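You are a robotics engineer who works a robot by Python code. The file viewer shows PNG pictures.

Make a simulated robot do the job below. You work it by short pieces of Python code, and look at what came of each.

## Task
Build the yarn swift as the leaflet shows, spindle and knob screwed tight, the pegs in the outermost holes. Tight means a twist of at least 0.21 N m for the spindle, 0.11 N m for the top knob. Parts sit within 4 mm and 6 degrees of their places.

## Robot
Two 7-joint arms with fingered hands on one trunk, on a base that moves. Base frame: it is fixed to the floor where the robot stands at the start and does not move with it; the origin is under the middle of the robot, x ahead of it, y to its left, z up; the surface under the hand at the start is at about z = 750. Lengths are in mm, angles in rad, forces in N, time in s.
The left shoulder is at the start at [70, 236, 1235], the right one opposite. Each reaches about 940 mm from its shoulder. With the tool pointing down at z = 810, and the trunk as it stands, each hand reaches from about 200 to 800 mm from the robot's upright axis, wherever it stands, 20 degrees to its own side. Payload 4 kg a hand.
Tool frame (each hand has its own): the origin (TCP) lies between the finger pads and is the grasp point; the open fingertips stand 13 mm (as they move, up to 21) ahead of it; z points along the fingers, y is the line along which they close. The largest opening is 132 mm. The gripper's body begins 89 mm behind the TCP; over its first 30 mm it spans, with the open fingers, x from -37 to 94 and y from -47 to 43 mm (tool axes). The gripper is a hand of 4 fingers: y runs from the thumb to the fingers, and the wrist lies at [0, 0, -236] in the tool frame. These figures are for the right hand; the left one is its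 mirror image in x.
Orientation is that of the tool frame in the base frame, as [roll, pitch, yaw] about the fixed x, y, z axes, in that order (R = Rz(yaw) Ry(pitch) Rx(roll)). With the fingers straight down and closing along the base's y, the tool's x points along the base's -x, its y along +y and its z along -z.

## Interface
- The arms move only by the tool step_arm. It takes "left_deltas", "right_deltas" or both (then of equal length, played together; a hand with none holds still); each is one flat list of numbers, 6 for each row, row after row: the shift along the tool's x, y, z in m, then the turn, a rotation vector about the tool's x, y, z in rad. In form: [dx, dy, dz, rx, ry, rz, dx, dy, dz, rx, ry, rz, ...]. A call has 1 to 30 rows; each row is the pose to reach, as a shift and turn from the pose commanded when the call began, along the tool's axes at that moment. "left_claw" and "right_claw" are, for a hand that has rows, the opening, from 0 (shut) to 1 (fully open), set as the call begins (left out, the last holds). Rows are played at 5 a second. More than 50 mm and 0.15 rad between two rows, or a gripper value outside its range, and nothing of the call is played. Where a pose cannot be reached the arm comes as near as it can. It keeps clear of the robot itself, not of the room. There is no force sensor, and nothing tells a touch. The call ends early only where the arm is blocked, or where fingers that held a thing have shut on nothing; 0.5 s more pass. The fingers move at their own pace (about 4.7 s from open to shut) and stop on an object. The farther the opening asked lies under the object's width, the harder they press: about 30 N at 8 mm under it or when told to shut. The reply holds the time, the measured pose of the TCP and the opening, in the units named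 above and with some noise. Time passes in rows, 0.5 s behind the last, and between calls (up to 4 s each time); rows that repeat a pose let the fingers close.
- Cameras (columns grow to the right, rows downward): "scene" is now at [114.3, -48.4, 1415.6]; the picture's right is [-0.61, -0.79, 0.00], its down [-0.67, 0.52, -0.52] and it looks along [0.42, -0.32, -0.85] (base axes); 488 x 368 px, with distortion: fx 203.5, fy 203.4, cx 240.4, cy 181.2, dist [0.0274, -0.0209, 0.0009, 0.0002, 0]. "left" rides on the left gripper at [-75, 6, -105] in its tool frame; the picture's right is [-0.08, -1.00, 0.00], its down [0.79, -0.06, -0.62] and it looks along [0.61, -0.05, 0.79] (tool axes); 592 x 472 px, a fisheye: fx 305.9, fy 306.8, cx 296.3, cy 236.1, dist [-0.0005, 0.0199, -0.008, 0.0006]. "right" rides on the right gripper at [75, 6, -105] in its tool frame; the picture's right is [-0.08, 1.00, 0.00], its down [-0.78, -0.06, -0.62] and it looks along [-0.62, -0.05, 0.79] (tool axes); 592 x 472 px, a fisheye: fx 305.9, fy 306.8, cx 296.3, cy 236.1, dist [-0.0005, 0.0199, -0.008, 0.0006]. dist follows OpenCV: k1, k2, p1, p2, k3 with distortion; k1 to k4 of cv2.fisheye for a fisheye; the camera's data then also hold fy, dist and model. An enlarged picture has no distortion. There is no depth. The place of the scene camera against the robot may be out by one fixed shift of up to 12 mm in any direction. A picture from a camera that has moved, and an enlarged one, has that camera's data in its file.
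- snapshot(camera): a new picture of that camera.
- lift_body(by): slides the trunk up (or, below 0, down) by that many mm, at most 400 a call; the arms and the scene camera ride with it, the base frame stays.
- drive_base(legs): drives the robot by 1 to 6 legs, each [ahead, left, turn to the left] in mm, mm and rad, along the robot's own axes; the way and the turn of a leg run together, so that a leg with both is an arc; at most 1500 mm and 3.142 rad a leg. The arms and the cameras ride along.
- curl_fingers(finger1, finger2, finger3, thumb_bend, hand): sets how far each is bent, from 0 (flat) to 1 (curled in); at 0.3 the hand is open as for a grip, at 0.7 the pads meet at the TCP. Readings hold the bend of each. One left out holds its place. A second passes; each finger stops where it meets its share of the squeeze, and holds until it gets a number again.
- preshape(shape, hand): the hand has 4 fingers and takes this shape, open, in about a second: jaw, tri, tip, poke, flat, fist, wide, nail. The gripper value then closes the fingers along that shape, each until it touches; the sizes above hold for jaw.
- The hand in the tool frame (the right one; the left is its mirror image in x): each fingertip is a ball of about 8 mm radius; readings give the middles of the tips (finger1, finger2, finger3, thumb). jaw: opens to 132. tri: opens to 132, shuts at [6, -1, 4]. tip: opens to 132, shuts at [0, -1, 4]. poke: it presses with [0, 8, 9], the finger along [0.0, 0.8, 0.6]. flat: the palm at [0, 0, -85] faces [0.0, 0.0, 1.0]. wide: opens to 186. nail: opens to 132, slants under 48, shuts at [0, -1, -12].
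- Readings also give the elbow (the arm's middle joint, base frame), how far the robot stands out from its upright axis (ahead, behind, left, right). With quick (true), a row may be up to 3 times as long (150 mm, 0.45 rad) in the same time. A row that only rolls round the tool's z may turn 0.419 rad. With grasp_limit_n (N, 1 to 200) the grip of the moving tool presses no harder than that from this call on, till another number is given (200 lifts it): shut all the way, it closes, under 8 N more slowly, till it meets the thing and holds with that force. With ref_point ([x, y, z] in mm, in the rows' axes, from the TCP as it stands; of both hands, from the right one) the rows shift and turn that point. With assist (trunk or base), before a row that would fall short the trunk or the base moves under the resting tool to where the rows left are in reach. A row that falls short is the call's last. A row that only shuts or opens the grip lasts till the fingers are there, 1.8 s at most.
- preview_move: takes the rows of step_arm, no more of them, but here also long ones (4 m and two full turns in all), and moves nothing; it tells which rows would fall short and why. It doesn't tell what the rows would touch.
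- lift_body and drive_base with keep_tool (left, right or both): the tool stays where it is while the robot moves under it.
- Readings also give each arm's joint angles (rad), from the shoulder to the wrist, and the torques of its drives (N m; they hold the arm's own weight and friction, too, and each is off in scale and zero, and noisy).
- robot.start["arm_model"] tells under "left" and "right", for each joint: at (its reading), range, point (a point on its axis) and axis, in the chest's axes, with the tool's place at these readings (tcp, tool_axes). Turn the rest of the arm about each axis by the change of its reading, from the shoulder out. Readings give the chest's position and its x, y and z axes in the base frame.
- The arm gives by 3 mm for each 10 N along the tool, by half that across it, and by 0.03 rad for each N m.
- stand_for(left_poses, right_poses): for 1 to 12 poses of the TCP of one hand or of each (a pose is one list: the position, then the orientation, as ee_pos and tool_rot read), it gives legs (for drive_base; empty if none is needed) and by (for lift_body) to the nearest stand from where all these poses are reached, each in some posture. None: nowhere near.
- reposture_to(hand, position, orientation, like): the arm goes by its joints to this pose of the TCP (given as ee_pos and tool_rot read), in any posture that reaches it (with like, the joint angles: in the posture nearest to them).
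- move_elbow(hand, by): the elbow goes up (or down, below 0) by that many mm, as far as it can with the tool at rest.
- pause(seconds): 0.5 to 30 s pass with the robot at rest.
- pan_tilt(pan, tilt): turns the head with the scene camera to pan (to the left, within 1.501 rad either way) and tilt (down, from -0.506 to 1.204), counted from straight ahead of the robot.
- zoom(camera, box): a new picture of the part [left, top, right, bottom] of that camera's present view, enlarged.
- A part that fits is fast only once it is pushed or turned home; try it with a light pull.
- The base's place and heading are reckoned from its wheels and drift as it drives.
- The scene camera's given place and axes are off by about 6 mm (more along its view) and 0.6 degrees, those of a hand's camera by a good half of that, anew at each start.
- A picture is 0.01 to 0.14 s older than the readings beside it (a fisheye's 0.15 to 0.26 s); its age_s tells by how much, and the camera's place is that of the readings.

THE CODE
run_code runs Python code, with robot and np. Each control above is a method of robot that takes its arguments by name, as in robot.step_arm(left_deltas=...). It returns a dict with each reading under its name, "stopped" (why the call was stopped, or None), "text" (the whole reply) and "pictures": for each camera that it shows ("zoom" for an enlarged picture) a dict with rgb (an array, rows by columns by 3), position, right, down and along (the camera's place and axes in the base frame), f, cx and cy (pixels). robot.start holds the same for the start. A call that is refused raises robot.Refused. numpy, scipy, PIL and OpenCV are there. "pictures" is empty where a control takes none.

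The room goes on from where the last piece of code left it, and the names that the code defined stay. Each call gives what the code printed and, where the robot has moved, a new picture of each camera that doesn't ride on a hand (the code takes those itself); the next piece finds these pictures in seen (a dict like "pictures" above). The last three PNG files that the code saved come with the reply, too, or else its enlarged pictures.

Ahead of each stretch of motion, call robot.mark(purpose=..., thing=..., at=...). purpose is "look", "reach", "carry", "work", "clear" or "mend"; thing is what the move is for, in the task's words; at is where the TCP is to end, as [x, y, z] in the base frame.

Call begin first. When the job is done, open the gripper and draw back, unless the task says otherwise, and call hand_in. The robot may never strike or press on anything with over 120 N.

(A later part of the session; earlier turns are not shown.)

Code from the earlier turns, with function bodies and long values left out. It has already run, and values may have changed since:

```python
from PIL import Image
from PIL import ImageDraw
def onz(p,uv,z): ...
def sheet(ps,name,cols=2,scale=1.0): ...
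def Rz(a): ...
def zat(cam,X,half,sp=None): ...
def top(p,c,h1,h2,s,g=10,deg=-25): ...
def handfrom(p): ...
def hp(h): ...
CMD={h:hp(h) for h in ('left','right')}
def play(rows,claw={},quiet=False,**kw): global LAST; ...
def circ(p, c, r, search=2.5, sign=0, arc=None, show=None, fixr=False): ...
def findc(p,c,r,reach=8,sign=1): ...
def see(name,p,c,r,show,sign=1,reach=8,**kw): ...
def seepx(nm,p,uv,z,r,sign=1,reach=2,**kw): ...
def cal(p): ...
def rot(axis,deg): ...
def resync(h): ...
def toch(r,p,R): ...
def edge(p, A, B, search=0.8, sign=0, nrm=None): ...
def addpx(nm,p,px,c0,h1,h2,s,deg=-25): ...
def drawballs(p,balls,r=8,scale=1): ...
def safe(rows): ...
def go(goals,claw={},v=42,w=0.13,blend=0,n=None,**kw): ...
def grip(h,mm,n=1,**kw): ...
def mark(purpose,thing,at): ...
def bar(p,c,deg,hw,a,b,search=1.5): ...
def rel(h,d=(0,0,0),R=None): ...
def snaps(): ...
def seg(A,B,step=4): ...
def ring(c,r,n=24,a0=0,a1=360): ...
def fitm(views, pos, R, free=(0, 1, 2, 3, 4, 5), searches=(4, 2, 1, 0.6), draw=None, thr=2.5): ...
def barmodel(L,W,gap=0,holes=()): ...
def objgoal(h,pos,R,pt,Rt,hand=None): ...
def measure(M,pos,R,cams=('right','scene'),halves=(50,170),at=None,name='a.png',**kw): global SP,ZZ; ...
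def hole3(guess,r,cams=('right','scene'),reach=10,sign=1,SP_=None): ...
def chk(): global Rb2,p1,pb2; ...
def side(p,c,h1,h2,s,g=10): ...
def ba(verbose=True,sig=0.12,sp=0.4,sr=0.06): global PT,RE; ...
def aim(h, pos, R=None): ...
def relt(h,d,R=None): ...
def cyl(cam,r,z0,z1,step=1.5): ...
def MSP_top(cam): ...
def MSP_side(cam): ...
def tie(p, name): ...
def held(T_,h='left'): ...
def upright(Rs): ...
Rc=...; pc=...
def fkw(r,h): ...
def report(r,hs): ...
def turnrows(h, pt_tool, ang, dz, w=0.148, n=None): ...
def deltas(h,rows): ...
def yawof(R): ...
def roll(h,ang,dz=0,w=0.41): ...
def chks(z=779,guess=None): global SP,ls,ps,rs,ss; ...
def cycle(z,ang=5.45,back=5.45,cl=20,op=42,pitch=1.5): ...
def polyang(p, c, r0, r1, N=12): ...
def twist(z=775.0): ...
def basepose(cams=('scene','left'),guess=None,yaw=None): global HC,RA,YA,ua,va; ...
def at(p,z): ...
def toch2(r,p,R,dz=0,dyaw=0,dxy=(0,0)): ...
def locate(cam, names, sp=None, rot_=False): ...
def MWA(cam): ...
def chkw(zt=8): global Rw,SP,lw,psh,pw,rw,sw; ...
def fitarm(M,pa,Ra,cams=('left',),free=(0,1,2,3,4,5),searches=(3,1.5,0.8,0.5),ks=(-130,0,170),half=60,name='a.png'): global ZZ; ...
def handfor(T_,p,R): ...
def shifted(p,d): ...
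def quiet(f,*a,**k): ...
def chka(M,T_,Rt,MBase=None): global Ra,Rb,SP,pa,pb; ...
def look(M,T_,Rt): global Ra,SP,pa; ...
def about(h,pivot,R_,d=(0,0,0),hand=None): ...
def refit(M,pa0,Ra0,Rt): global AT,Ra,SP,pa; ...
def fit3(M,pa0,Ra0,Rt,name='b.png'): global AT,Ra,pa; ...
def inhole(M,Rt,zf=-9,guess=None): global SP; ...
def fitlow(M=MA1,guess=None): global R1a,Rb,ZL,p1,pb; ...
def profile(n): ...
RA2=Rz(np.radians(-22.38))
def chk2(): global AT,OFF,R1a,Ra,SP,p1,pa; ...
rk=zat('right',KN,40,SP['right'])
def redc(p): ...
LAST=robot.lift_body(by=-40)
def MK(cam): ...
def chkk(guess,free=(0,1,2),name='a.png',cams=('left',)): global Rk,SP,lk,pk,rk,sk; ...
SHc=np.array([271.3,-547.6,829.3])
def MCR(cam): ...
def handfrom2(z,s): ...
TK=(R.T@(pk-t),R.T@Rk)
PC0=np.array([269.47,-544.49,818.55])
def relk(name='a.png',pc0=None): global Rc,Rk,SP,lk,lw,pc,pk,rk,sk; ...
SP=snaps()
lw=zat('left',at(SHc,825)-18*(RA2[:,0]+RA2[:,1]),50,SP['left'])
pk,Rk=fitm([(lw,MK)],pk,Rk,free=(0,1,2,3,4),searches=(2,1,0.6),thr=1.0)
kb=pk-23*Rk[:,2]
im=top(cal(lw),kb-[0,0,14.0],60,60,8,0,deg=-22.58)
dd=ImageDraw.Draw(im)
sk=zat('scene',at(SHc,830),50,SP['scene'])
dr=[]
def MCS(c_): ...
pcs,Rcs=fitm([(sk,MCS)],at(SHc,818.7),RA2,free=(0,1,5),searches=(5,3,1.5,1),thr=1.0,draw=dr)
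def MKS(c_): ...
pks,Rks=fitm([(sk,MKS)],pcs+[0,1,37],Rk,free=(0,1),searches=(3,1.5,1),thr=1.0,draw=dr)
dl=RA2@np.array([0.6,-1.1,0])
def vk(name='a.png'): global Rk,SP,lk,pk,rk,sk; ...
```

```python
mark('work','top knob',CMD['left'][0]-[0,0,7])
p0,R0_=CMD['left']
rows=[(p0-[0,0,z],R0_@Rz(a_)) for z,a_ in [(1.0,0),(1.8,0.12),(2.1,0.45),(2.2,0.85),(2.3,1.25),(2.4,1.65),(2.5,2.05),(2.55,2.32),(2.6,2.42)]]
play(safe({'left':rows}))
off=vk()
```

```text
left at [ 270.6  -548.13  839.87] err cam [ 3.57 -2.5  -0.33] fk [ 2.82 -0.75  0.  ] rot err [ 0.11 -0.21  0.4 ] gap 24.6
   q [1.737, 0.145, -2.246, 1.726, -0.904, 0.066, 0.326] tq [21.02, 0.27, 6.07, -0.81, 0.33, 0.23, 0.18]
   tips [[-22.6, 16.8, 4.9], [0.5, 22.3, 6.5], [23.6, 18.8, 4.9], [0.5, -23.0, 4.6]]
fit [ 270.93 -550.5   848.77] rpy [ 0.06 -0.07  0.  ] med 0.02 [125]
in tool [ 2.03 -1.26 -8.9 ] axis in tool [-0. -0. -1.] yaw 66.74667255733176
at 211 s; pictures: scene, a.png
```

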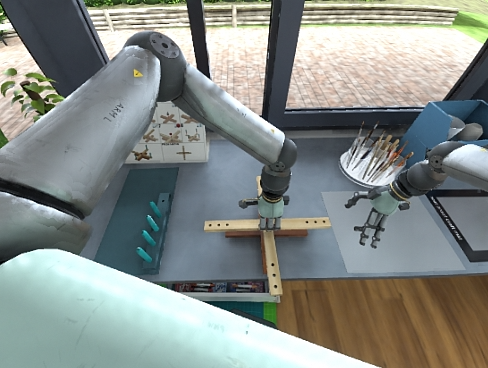

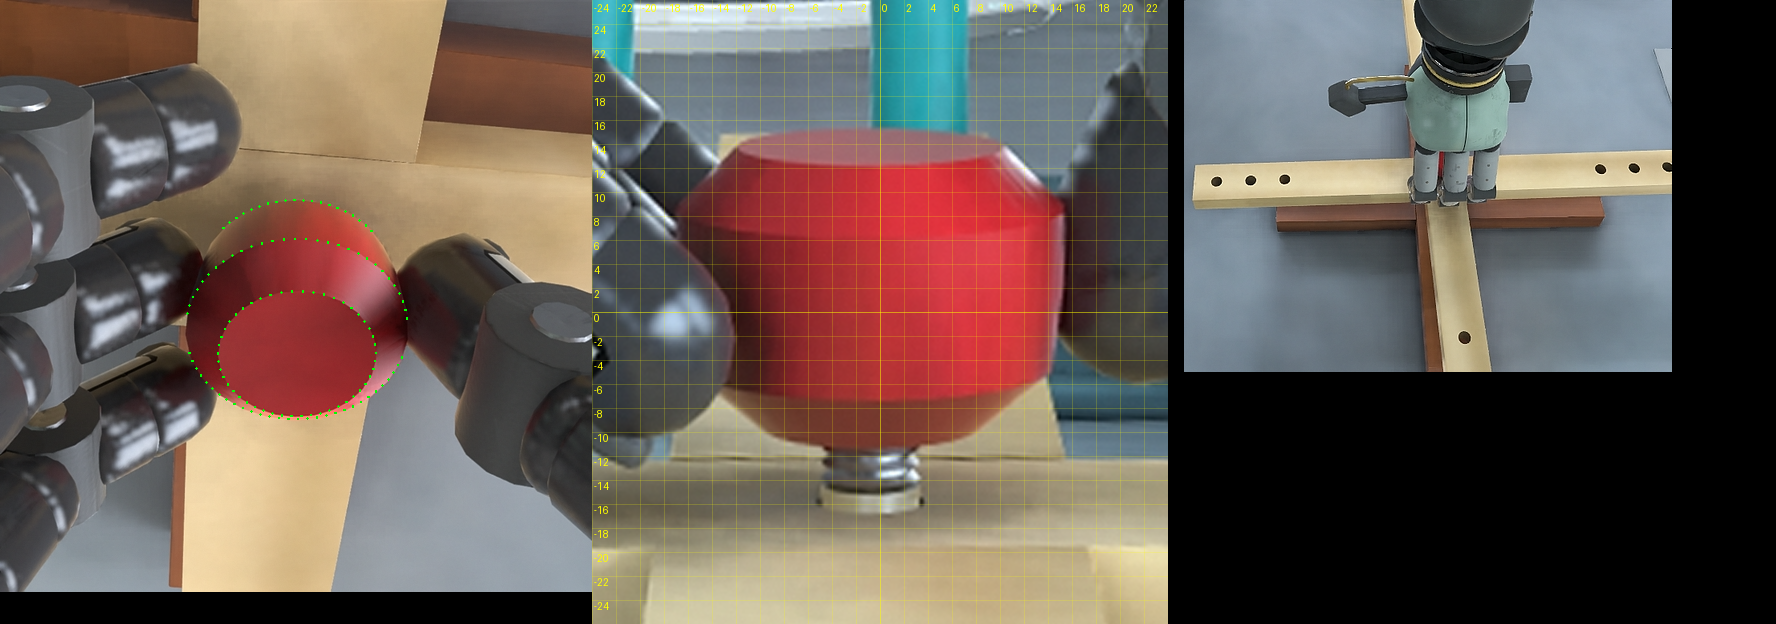

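```python
def kturn(ang,off,pitch=1.4,w=0.41):
    return play(safe({'left':turnrows('left',[off[0],off[1],0],ang,-pitch*ang/2/np.pi,w=w)}))
try:
    kturn(2.95,off+[0.3,0.5,0])
except robot.Refused as e:
    print('refused',e)
off=vk()
```

```text
left at [ 268.49 -551.26  837.23] err cam [ 1.46 -0.76 -2.31] fk [ 0.28 -0.02 -1.66] rot err [ 0.14 -0.27  0.08] gap 25.7
   q [1.784, 0.087, -2.328, 1.719, -0.813, 0.112, -2.583] tq [22.92, 2.26, 4.01, -2.43, -0.47, -0.14, 0.2]
   tips [[-22.7, 20.5, 4.9], [0.1, 21.3, 6.2], [23.2, 20.3, 5.3], [0.5, -23.0, 4.6]]
fit [ 269.53 -549.95  843.72] rpy [ 0.63 -2.05  0.03] med 0.14 [72]
in tool [ 1.53  0.75 -6.48] axis in tool [-0.02 -0.03 -1.  ] yaw -102.60157019823527
at 214 s; pictures: scene, a.png
```

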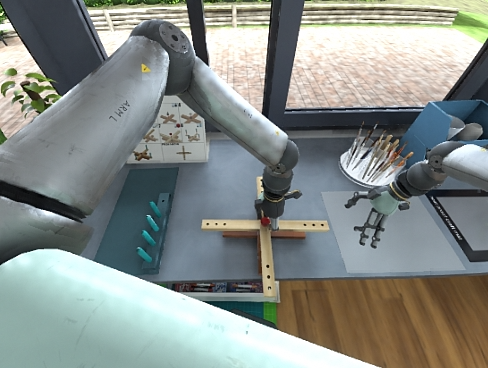

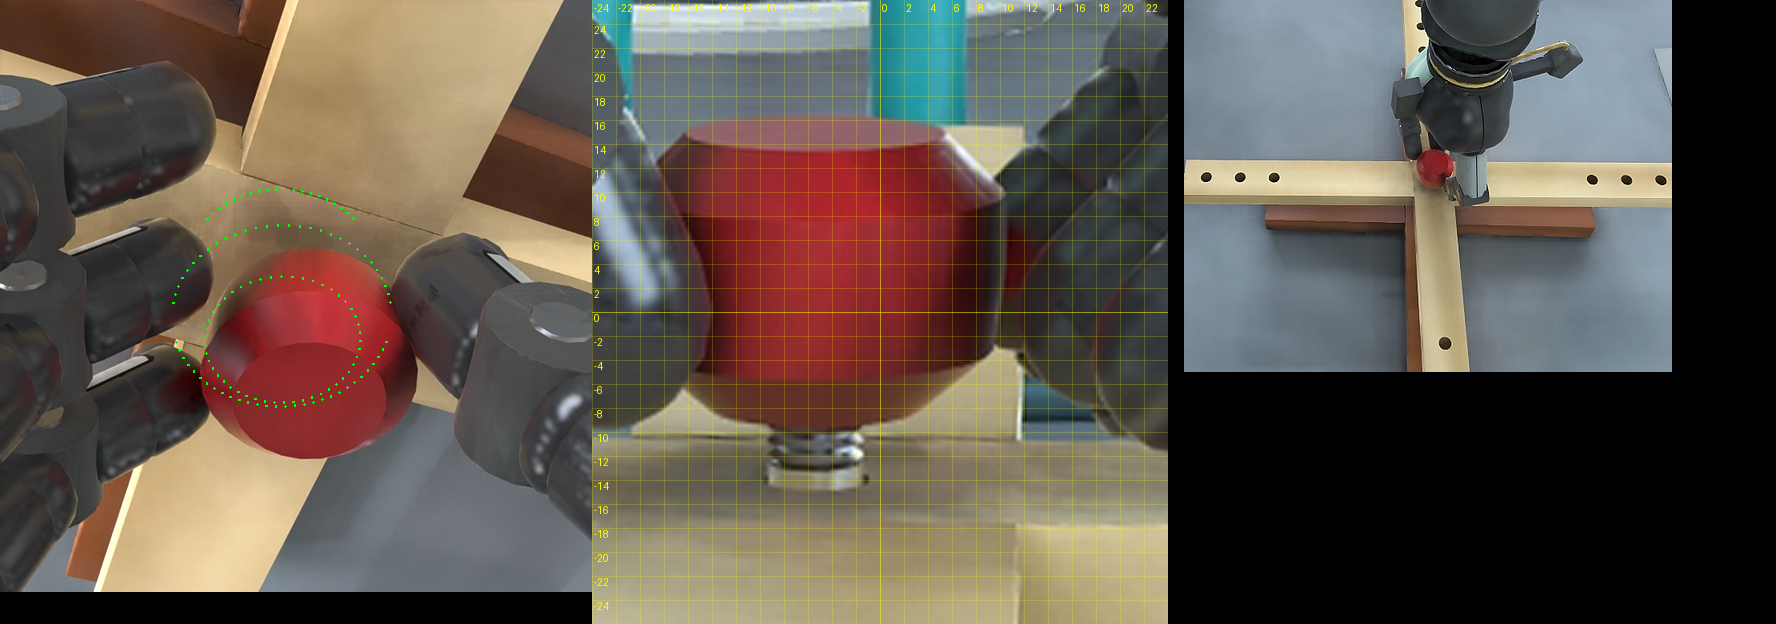

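```python
def findk(lk,z):
    # coarse knob place from its red outline, for a known top height
    q=cal(lk);u_,v_=redc(lk);X=onz(q,(u_,v_),z-10.5);return at(X,z)
def vk(z,name='a.png',tilt=False):
    global SP,pk,Rk,lk,rk,sk
    SP=snaps();t,R=handfrom(SP['left']);dr=[]
    lk=zat('left',t-[0,0,5],45,SP['left']);g_=findk(lk,z)
    pk,Rk=quiet(fitm,[(lk,MK)],g_,np.eye(3),free=(0,1),searches=(3,1.5),thr=1.0)
    pk,Rk=fitm([(lk,MK)],pk,np.eye(3),free=(0,1,2,3,4) if tilt else (0,1,2),searches=(1.5,1,0.7,0.5),thr=1.0,draw=dr)
    rk=zat('right',at(pk,832),35,SP['right']);sk=zat('scene',at(SHc,800),230,SP['scene'])
    print('in tool',R.T@(pk-t),'yaw',yawof(R),'tq7',LAST['left_joint torques'][6])
    sheet([dr[0],side(rk,at(pk,834),24,26,12,2),sk],name,cols=3);return R.T@(pk-t)
off=vk(847.5,tilt=True)
```

```text
fit [ 266.87 -541.7   847.77] rpy [-0.03  0.02 -0.  ] med 0.03 [127]
in tool [  9.01  -3.62 -10.52] yaw -102.60157019823527 tq7 0.2
at 214 s; pictures: a.png
```

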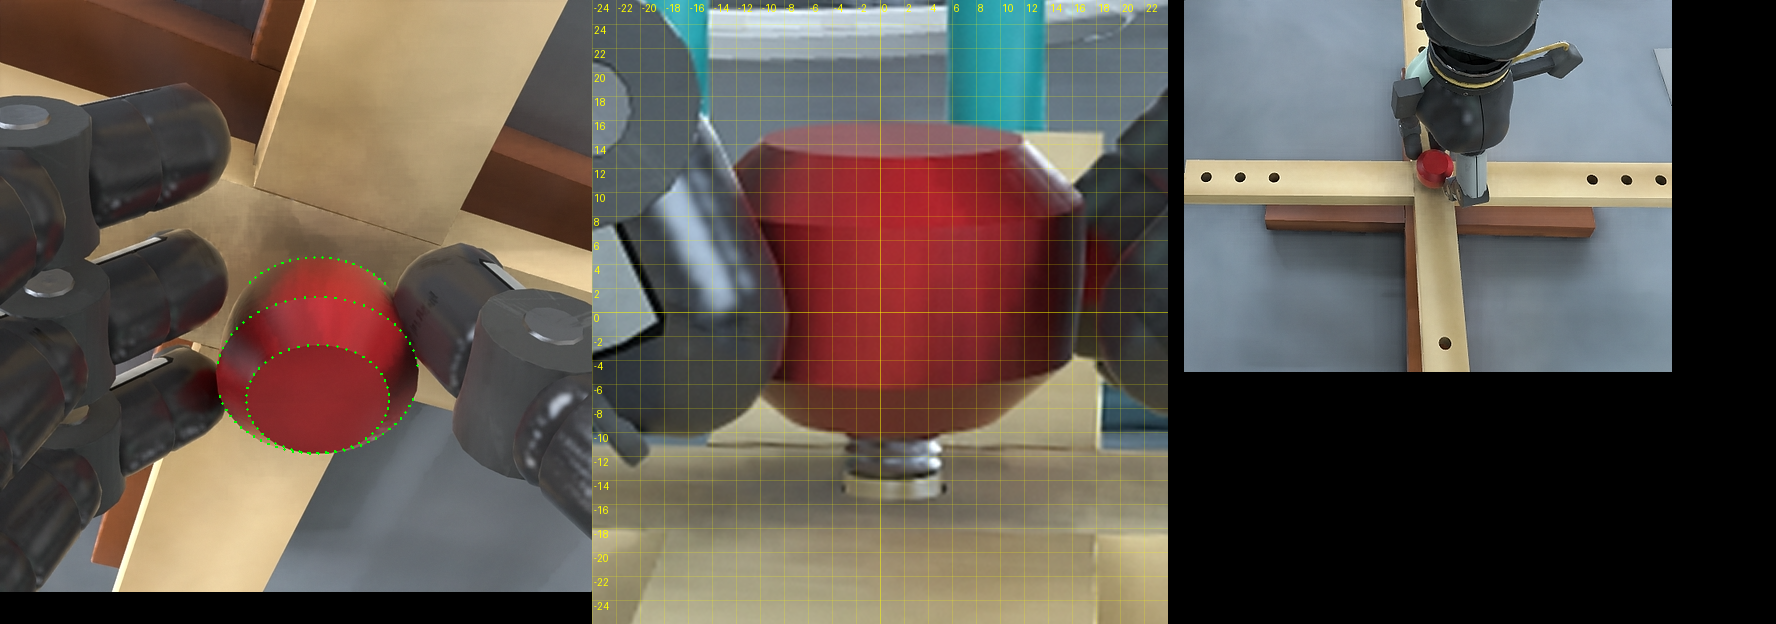

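```python
def windback(off,back=5.4,zt=-6.5,op=44):
    p0,R0_=CMD['left'];d=R0_@np.array([off[0],off[1],off[2]-zt])
    rr=roll('left',-back)['left']
    rows=[(p0,R0_),(p0+0.3*d,R0_)]+[(p0+d*min(1,0.7+0.3*i),R) for i,(p,R) in enumerate(rr)]
    return play(safe({'left':rows}),{'left':op})
windback(off+[0,0.5,0],op=46)
off=vk(847.7)
```

```text
Traceback (most recent call last):
  File "code134", line 7, in <module>
    windback(off+[0,0.5,0],op=46)
    ~~~~~~~~^^^^^^^^^^^^^^^^^^^^^
  File "code134", line 6, in windback
    return play(safe({'left':rows}),{'left':op})
  File "code11", line 59, in play
    r=robot.step_arm(**a,**kw);LAST=r
Refused: row 4 steps farther than a row can; nothing moved
at 214 s; pictures: scene
```

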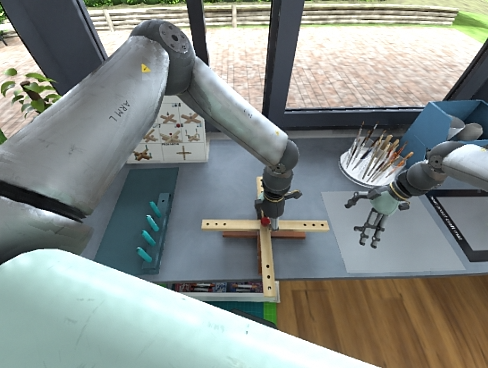

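```python
def windback(off,back=5.4,zt=-6.5,op=44):
    p0,R0_=CMD['left'];d=R0_@np.array([off[0],off[1],off[2]-zt])
    rr=roll('left',-back)['left']
    rows=[(p0,R0_),(p0+0.45*d,R0_)]+[(p0+d,R) for i,(p,R) in enumerate(rr)]
    return play(safe({'left':rows}),{'left':op})
windback(off+[0,0.5,0],op=46)
off=vk(847.7)
```

```text
left at [ 269.37 -541.31  841.96] err cam [ 3.4  -0.29 -1.6 ] fk [ 3.19  0.78 -0.12] rot err [-0.23 -0.28  0.28] gap 45.4
   q [1.473, 0.295, -1.869, 1.7, -1.253, -0.138, 2.623] tq [20.55, -0.54, 6.85, 1.76, 0.16, -0.11, 0.13]
   tips [[-23.0, 31.0, 5.2], [-0.3, 30.8, 5.2], [23.5, 31.6, 4.8], [0.3, -33.7, 3.9]]
fit [ 267.27 -539.62  847.64] rpy [0. 0. 0.] med 0.03 [128]
in tool [-1.08 -2.43 -5.7 ] yaw -153.00010480367447 tq7 0.13
at 218 s; pictures: scene, a.png
```

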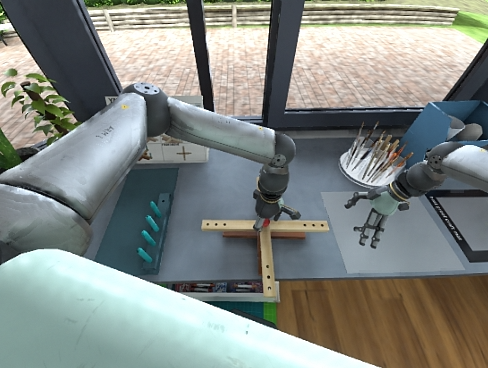

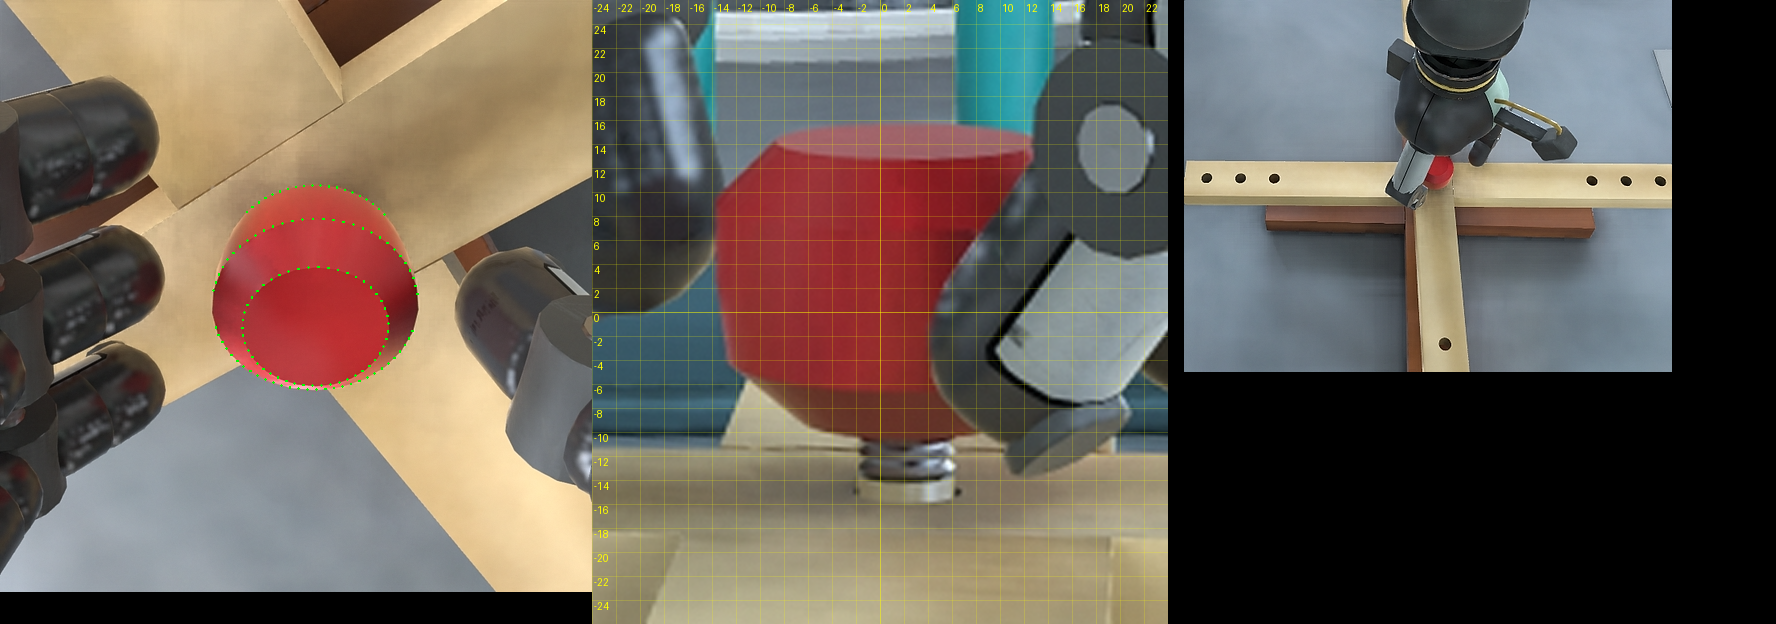

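```python
play({'left':[relt('left',[-0.8,-2.3,0.8])]*4},{'left':18})
off=vk(847.7,'b.png')
assert np.hypot(*off[:2])<3.5
play(safe(roll('left',5.4,-1.4*5.4/2/np.pi)))
off=vk(846.6)
```

```text
left at [ 267.76 -539.42  840.01] err cam [ 3.55 -0.1  -2.76] fk [3.82 0.07 0.09] rot err [-0.27 -0.35  0.17] gap 22.3
   q [1.471, 0.297, -1.868, 1.707, -1.253, -0.143, 2.628] tq [22.87, -1.57, 7.58, 2.38, 0.06, 0.29, 0.15]
   tips [[-23.0, 12.6, 2.6], [-0.7, 25.8, 6.4], [23.2, 12.3, 2.2], [-0.1, -17.7, 2.9]]
fit [ 269.66 -543.27  846.57] rpy [0. 0. 0.] med 0.03 [115]
in tool [-0.03  4.34 -6.53] yaw -153.1152338955618 tq7 0.15
Traceback (most recent call last):
  File "code136", line 4, in <module>
    assert np.hypot(*off[:2])<3.5
           ^^^^^^^^^^^^^^^^^^^^^^
AssertionError
at 220 s; pictures: scene, b.png
```

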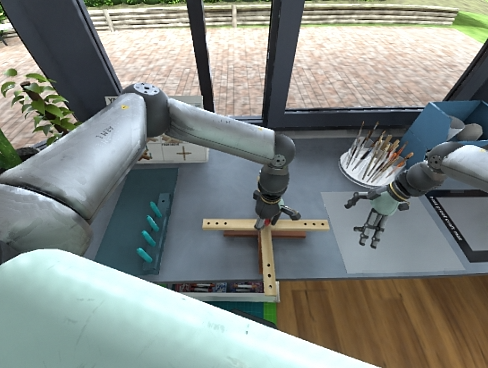

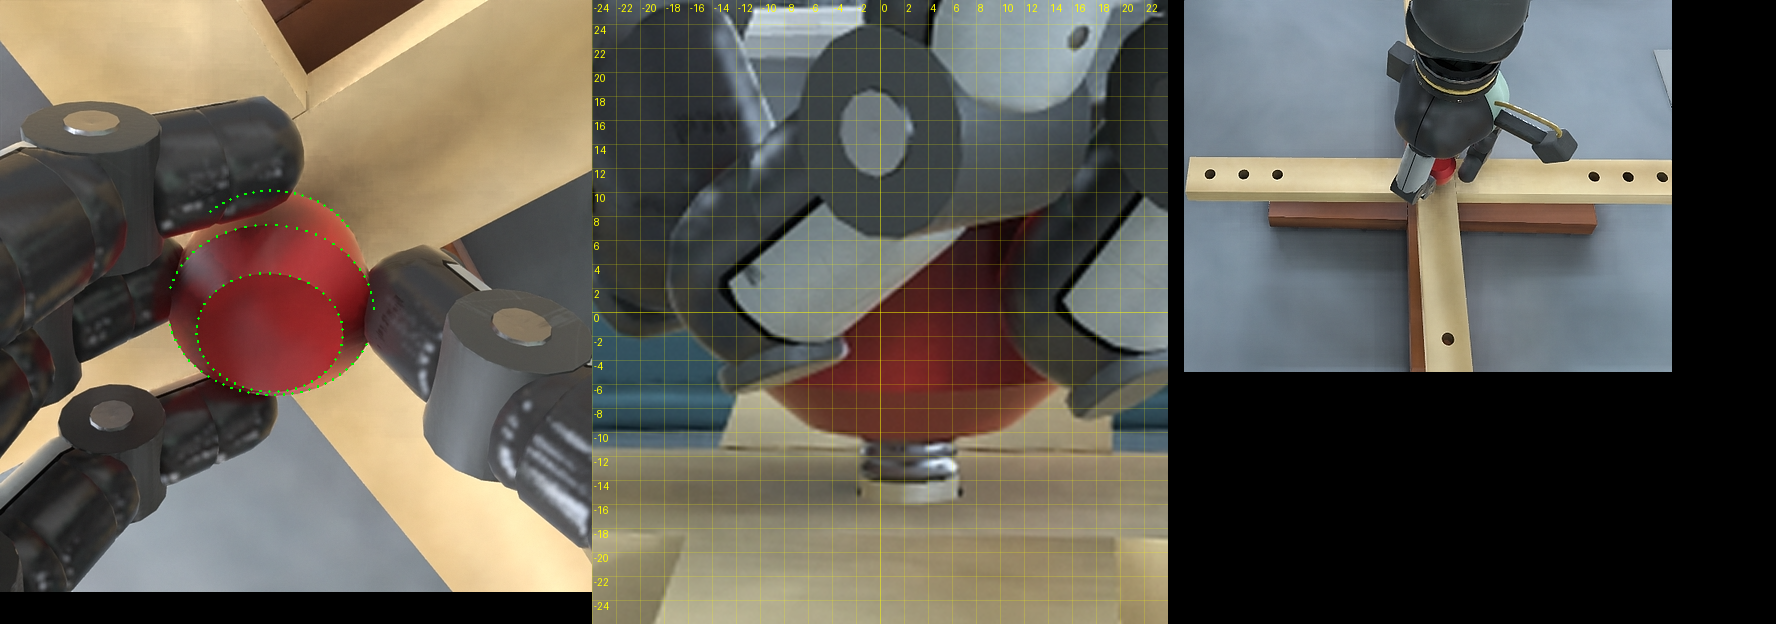

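```python
play(safe(roll('left',5.4,-1.4*5.4/2/np.pi)))
off=vk(846.3)
```

```text
left at [ 266.64 -539.06  840.9 ] err cam [ 2.42  0.26 -0.66] fk [ 2.1   0.77 -0.7 ] rot err [ 0.29 -0.12  0.22] gap 21.6
   q [1.778, 0.127, -2.3, 1.765, -0.845, 0.082, -2.585] tq [22.55, 1.32, 4.62, -1.91, -0.15, -0.34, 0.02]
   tips [[-23.2, 10.9, 3.3], [-0.3, 22.9, 6.3], [23.1, 12.7, 2.9], [0.1, -19.8, 3.0]]
fit [ 267.84 -537.78  846.75] rpy [0. 0. 0.] med 0.02 [121]
in tool [ 1.54  0.9  -5.84] yaw -102.45636194857988 tq7 0.02
at 223 s; pictures: scene, a.png
```

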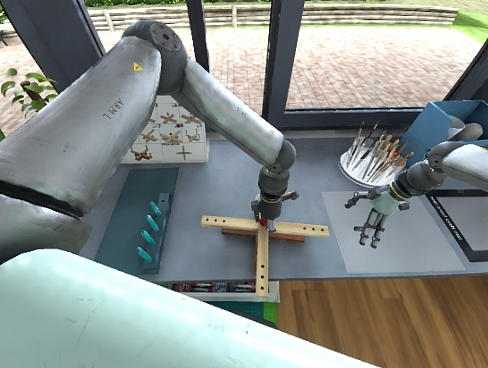

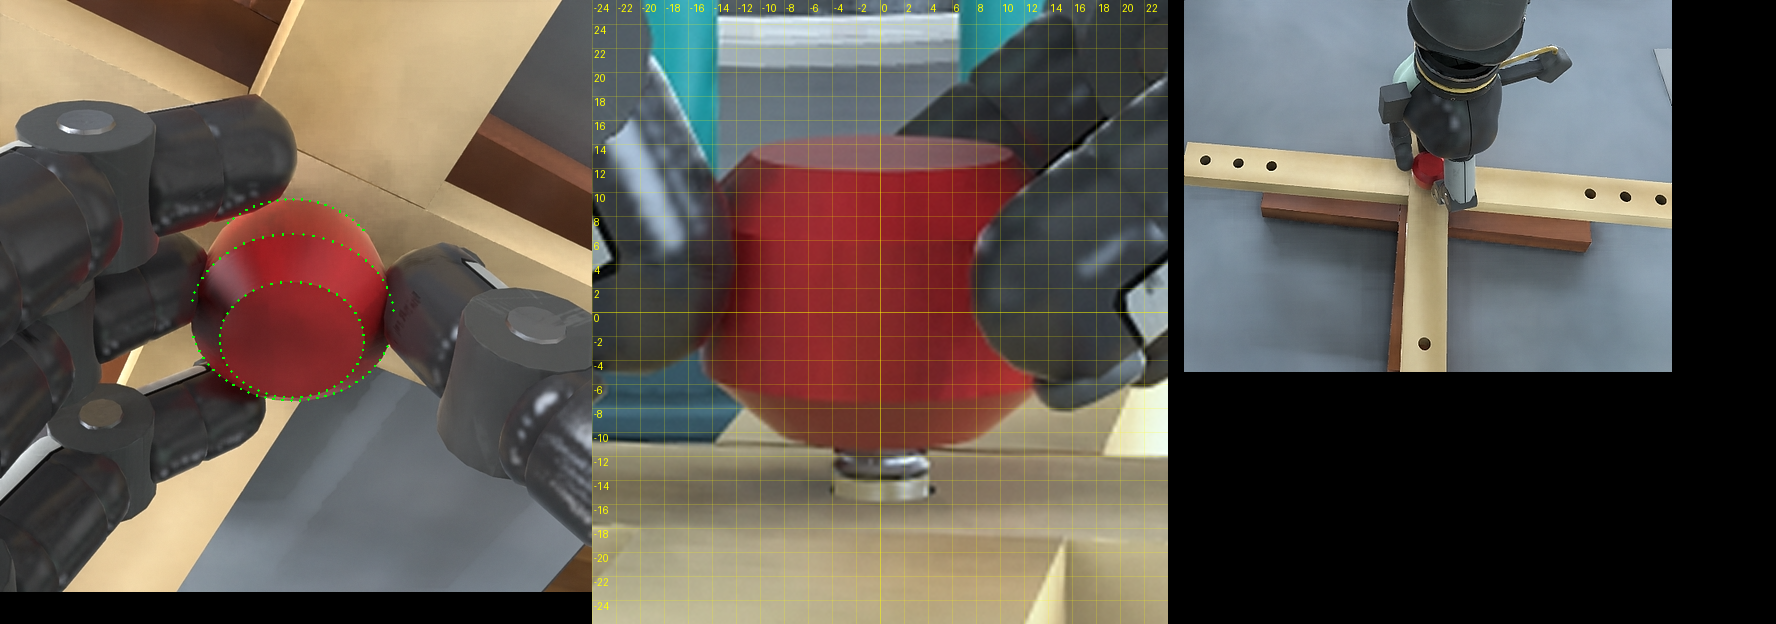

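```python
def kcycle(z,off,pre_was,pre=2.8,ang=5.4,back=5.4,cl=19):
    p0,R0_=CMD['left'];d=R0_@np.array([off[0]*0.6,off[1]*0.6,-pre_was])
    rr=roll('left',-back)['left']
    play(safe({'left':[(p0+R0_@np.array([0,0,-pre_was]),R0_),(p0+d,R0_)]+[(p0+d,R) for p,R in rr]}),{'left':43},quiet=True)
    o=vk(z,'b.png');assert np.hypot(*o[:2])<5 and abs(o[2]+6)<3
    d=np.array([o[0]*0.8,(o[1]-1.5)*0.9,(o[2]+5.8)*0.8])
    play({'left':[relt('left',d)]*4+[relt('left',d+[0,0,pre])]},{'left':cl})
    play(safe(roll('left',ang,-1.25*ang/2/np.pi)))
    return vk(z-1.25*ang/2/np.pi)
off=kcycle(846.6,off,0)
```

```text
fit [ 267.5  -535.02  847.63] rpy [0. 0. 0.] med 0.02 [124]
in tool [ 2.48 -3.76 -5.6 ] yaw -153.13231037320483 tq7 0.13
left at [ 268.07 -533.75  840.7 ] err cam [ 3.48 -0.33  2.09] fk [2.32 0.34 2.18] rot err [-0.03 -0.37 -0.07] gap 22.0
   q [1.461, 0.309, -1.857, 1.721, -1.267, -0.154, 2.627] tq [20.78, -0.31, 6.66, 0.78, 0.34, -0.46, 0.1]
   tips [[-23.3, 7.5, 1.2], [-0.3, 25.7, 6.2], [22.5, 9.7, 2.4], [0.4, -17.2, 1.4]]
left at [ 266.09 -532.14  839.76] err cam [1.51 1.28 2.22] fk [1.13 1.96 2.06] rot err [ 0.42 -0.07  0.18] gap 21.2
   q [1.791, 0.117, -2.334, 1.78, -0.812, 0.082, -2.569] tq [21.48, 1.75, 4.22, -2.57, 0.07, -0.51, 0.1]
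   tips [[-22.9, 12.1, 4.8], [0.0, 24.8, 6.2], [23.7, 11.7, 3.1], [-0.4, -18.8, 3.0]]
fit [ 268.36 -531.85  847.33] rpy [0. 0. 0.] med 0.03 [117]
in tool [ 0.83  2.15 -7.57] yaw -102.49454972738904 tq7 0.1
at 233 s; pictures: scene, b.png, a.png
```

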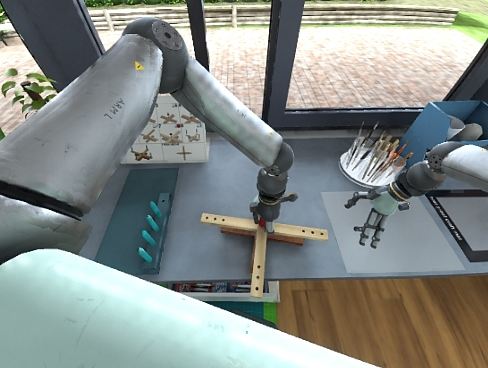

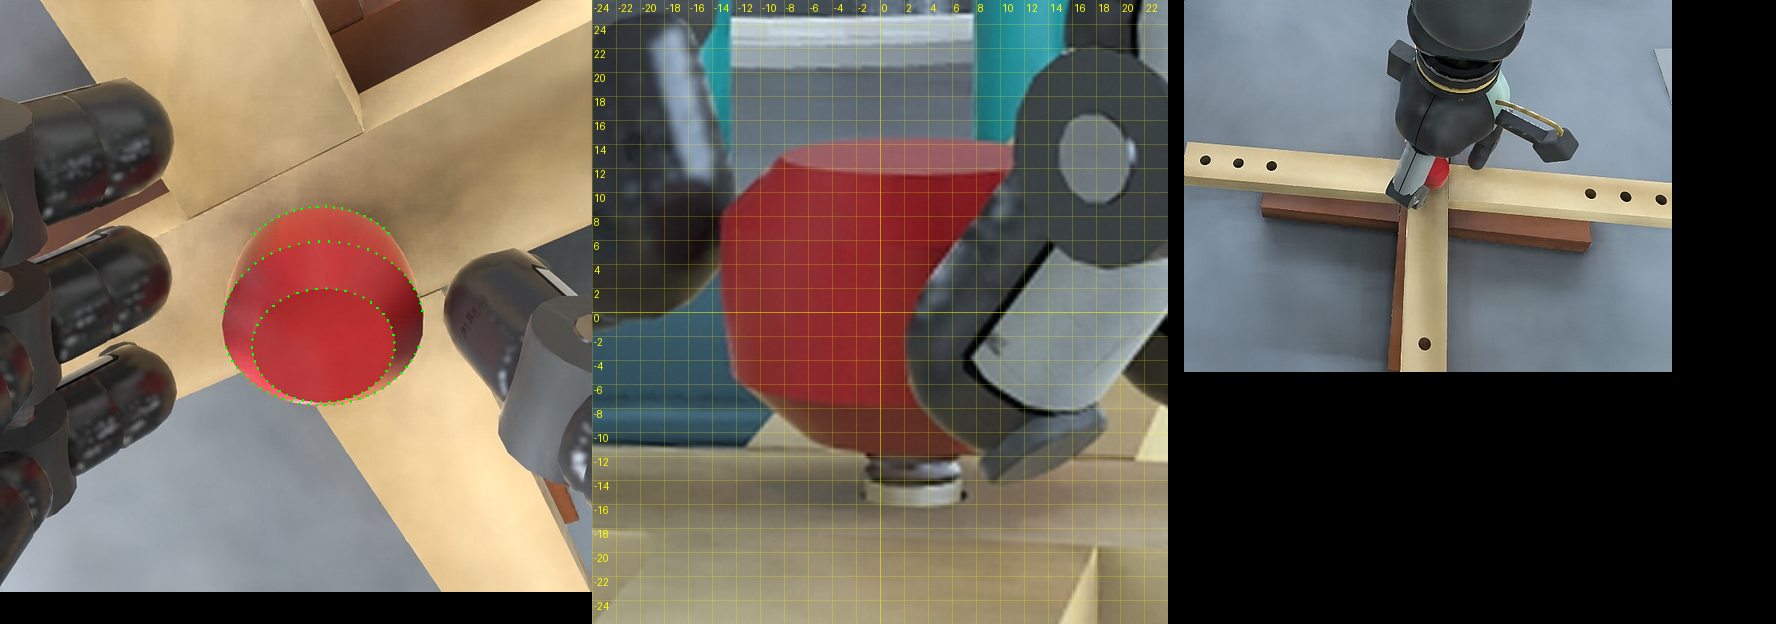

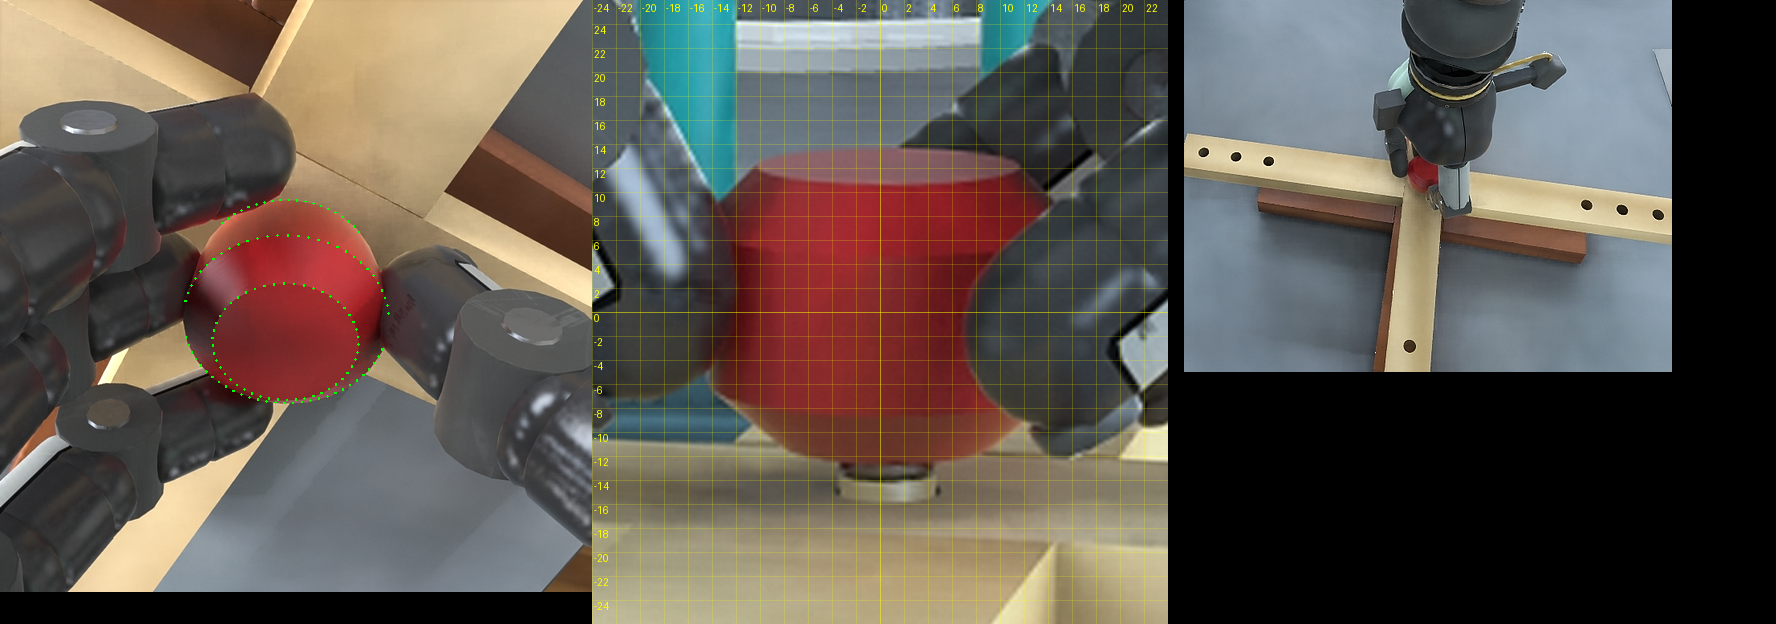

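```python
off=kcycle(846.3,off*0.3,3.5,pre=3.0)
```

```text
fit [ 266.9  -530.05  846.18] rpy [0. 0. 0.] med 0.03 [124]
in tool [ 1.29 -3.67 -4.62] yaw -152.896730626555 tq7 0.07
left at [ 266.98 -527.28  839.24] err cam [3.15 1.46 2.15] fk [2.35 1.5  1.49] rot err [-0.17 -0.41  0.31] gap 22.5
   q [1.438, 0.326, -1.834, 1.74, -1.285, -0.18, 2.632] tq [20.58, 0.78, 6.3, 1.38, 0.35, -0.18, 0.15]
   tips [[-23.3, 6.0, 0.8], [-0.7, 25.6, 5.5], [22.8, 9.8, 1.6], [0.0, -17.4, 1.7]]
left at [ 264.39 -528.93  836.21] err cam [ 0.56 -0.19  0.2 ] fk [-0.67  1.06  0.64] rot err [-0.14  0.03  0.36] gap 21.9
   q [1.765, 0.152, -2.3, 1.798, -0.841, 0.044, -2.581] tq [19.94, 1.67, 3.97, -1.99, -0.4, -0.31, 0.07]
   tips [[-23.1, 10.6, 3.5], [-0.5, 23.7, 6.3], [23.0, 12.8, 3.2], [-0.2, -20.0, 3.6]]
fit [ 265.45 -528.97  844.69] rpy [0. 0. 0.] med 0.03 [117]
in tool [ 0.17  1.05 -8.48] yaw -102.31763207560891 tq7 0.07
at 243 s; pictures: scene, b.png, a.png
```

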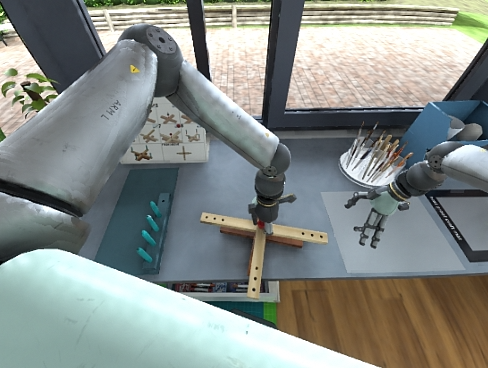

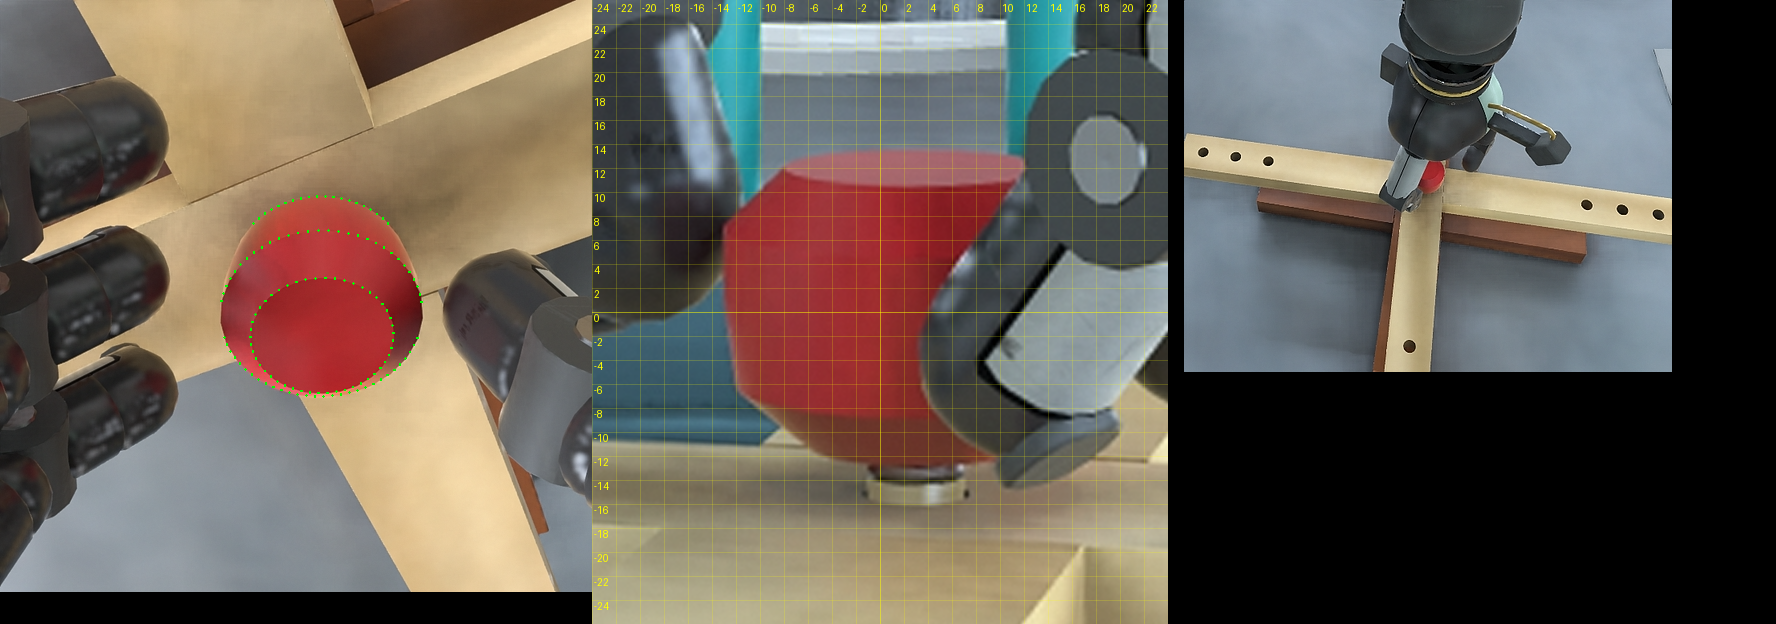

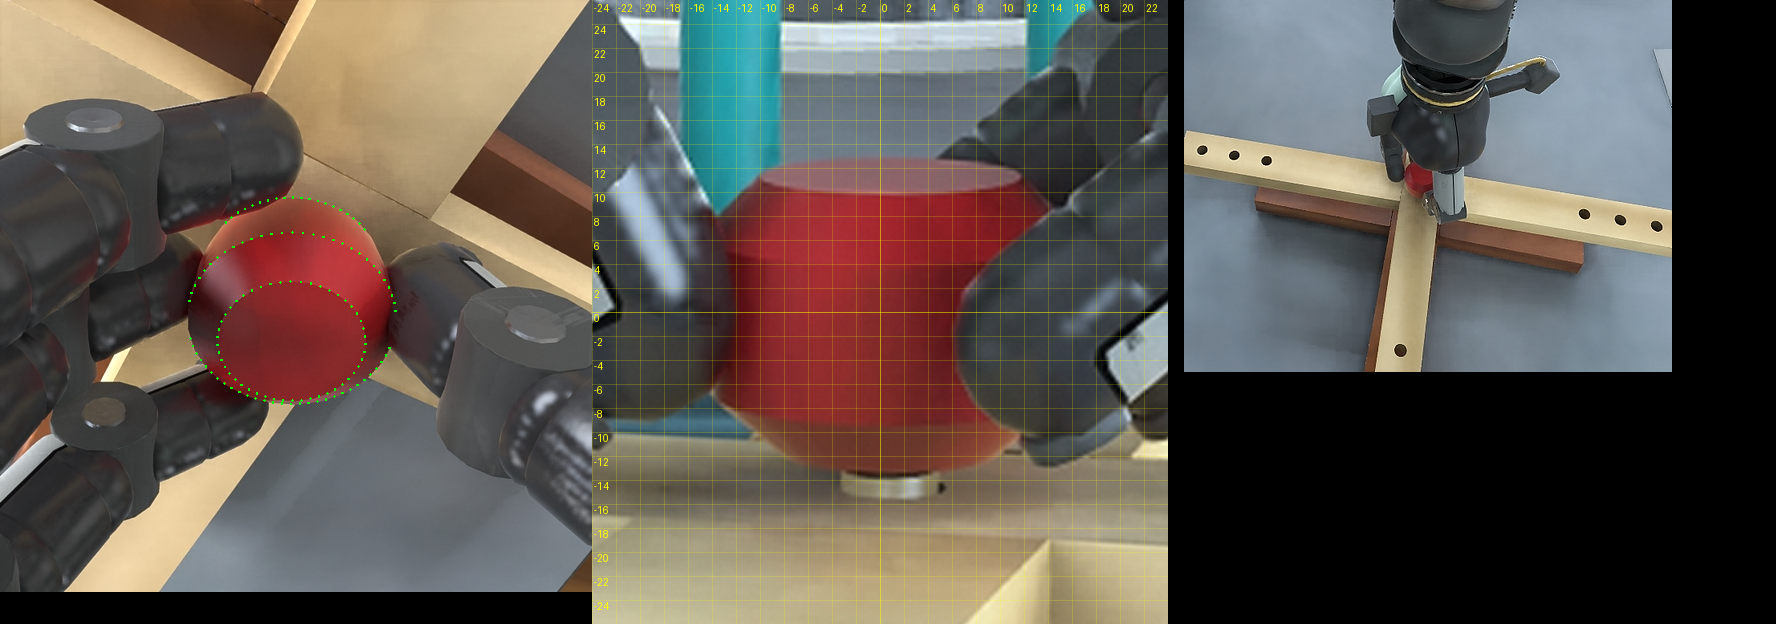

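```python
def kcycle(z,off,pre_was,pre=2.8,ang=5.4,back=5.4,cl=19,zt=-5.2,ff=(0,0)):
    p0,R0_=CMD['left'];d=R0_@np.array([off[0]*0.6,off[1]*0.6,-pre_was])+[ff[0],ff[1],0]
    rr=roll('left',-back)['left']
    play(safe({'left':[(p0+R0_@np.array([0,0,-pre_was]),R0_),(p0+d,R0_)]+[(p0+d,R) for p,R in rr]}),{'left':43},quiet=True)
    o=vk(z,'b.png');assert np.hypot(*o[:2])<5 and abs(o[2]-zt)<3
    d=np.array([o[0]*0.8,(o[1]-1.0)*0.8,(o[2]-zt)*0.8])
    play({'left':[relt('left',d)]*4+[relt('left',d+[0,0,pre])]},{'left':cl})
    play(safe(roll('left',ang,-1.25*ang/2/np.pi)))
    return vk(z-1.25*ang/2/np.pi)
off=kcycle(844.8,off*0.3,3.8,pre=2.8,ang=4.0)
```

```text
fit [ 264.13 -526.63  844.29] rpy [0. 0. 0.] med 0.03 [124]
in tool [-0.58 -3.98 -5.57] yaw -152.91108824543943 tq7 0.06
left at [ 265.   -526.71  838.7 ] err cam [ 3.19 -1.31  1.38] fk [2.19 1.22 0.66] rot err [-0.07 -0.57  0.12] gap 22.3
   q [1.466, 0.318, -1.874, 1.754, -1.255, -0.164, 2.651] tq [20.49, -0.27, 6.48, 0.75, 0.47, -0.09, 0.14]
   tips [[-23.1, 7.8, 1.4], [-0.4, 25.0, 4.6], [22.5, 10.8, 3.2], [-0.6, -18.3, 2.6]]
left at [ 263.82 -527.98  837.97] err cam [ 2.01 -2.58  1.45] fk [-1.31 -0.49  2.52] rot err [ 0.02 -0.2   0.18] gap 22.3
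   q [1.747, 0.169, -2.265, 1.803, -0.883, 0.03, -1.194] tq [20.51, 2.8, 3.02, 0.06, -0.76, -0.03, 0.18]
   tips [[-23.1, 13.4, 3.4], [0.0, 23.0, 5.3], [23.4, 12.8, 3.4], [0.8, -19.8, 2.9]]
fit [ 264.36 -527.02  844.25] rpy [0. 0. 0.] med 0.03 [121]
in tool [-0.15  1.1  -6.28] yaw -22.282779302893548 tq7 0.18
at 252 s; pictures: scene, b.png, a.png
```

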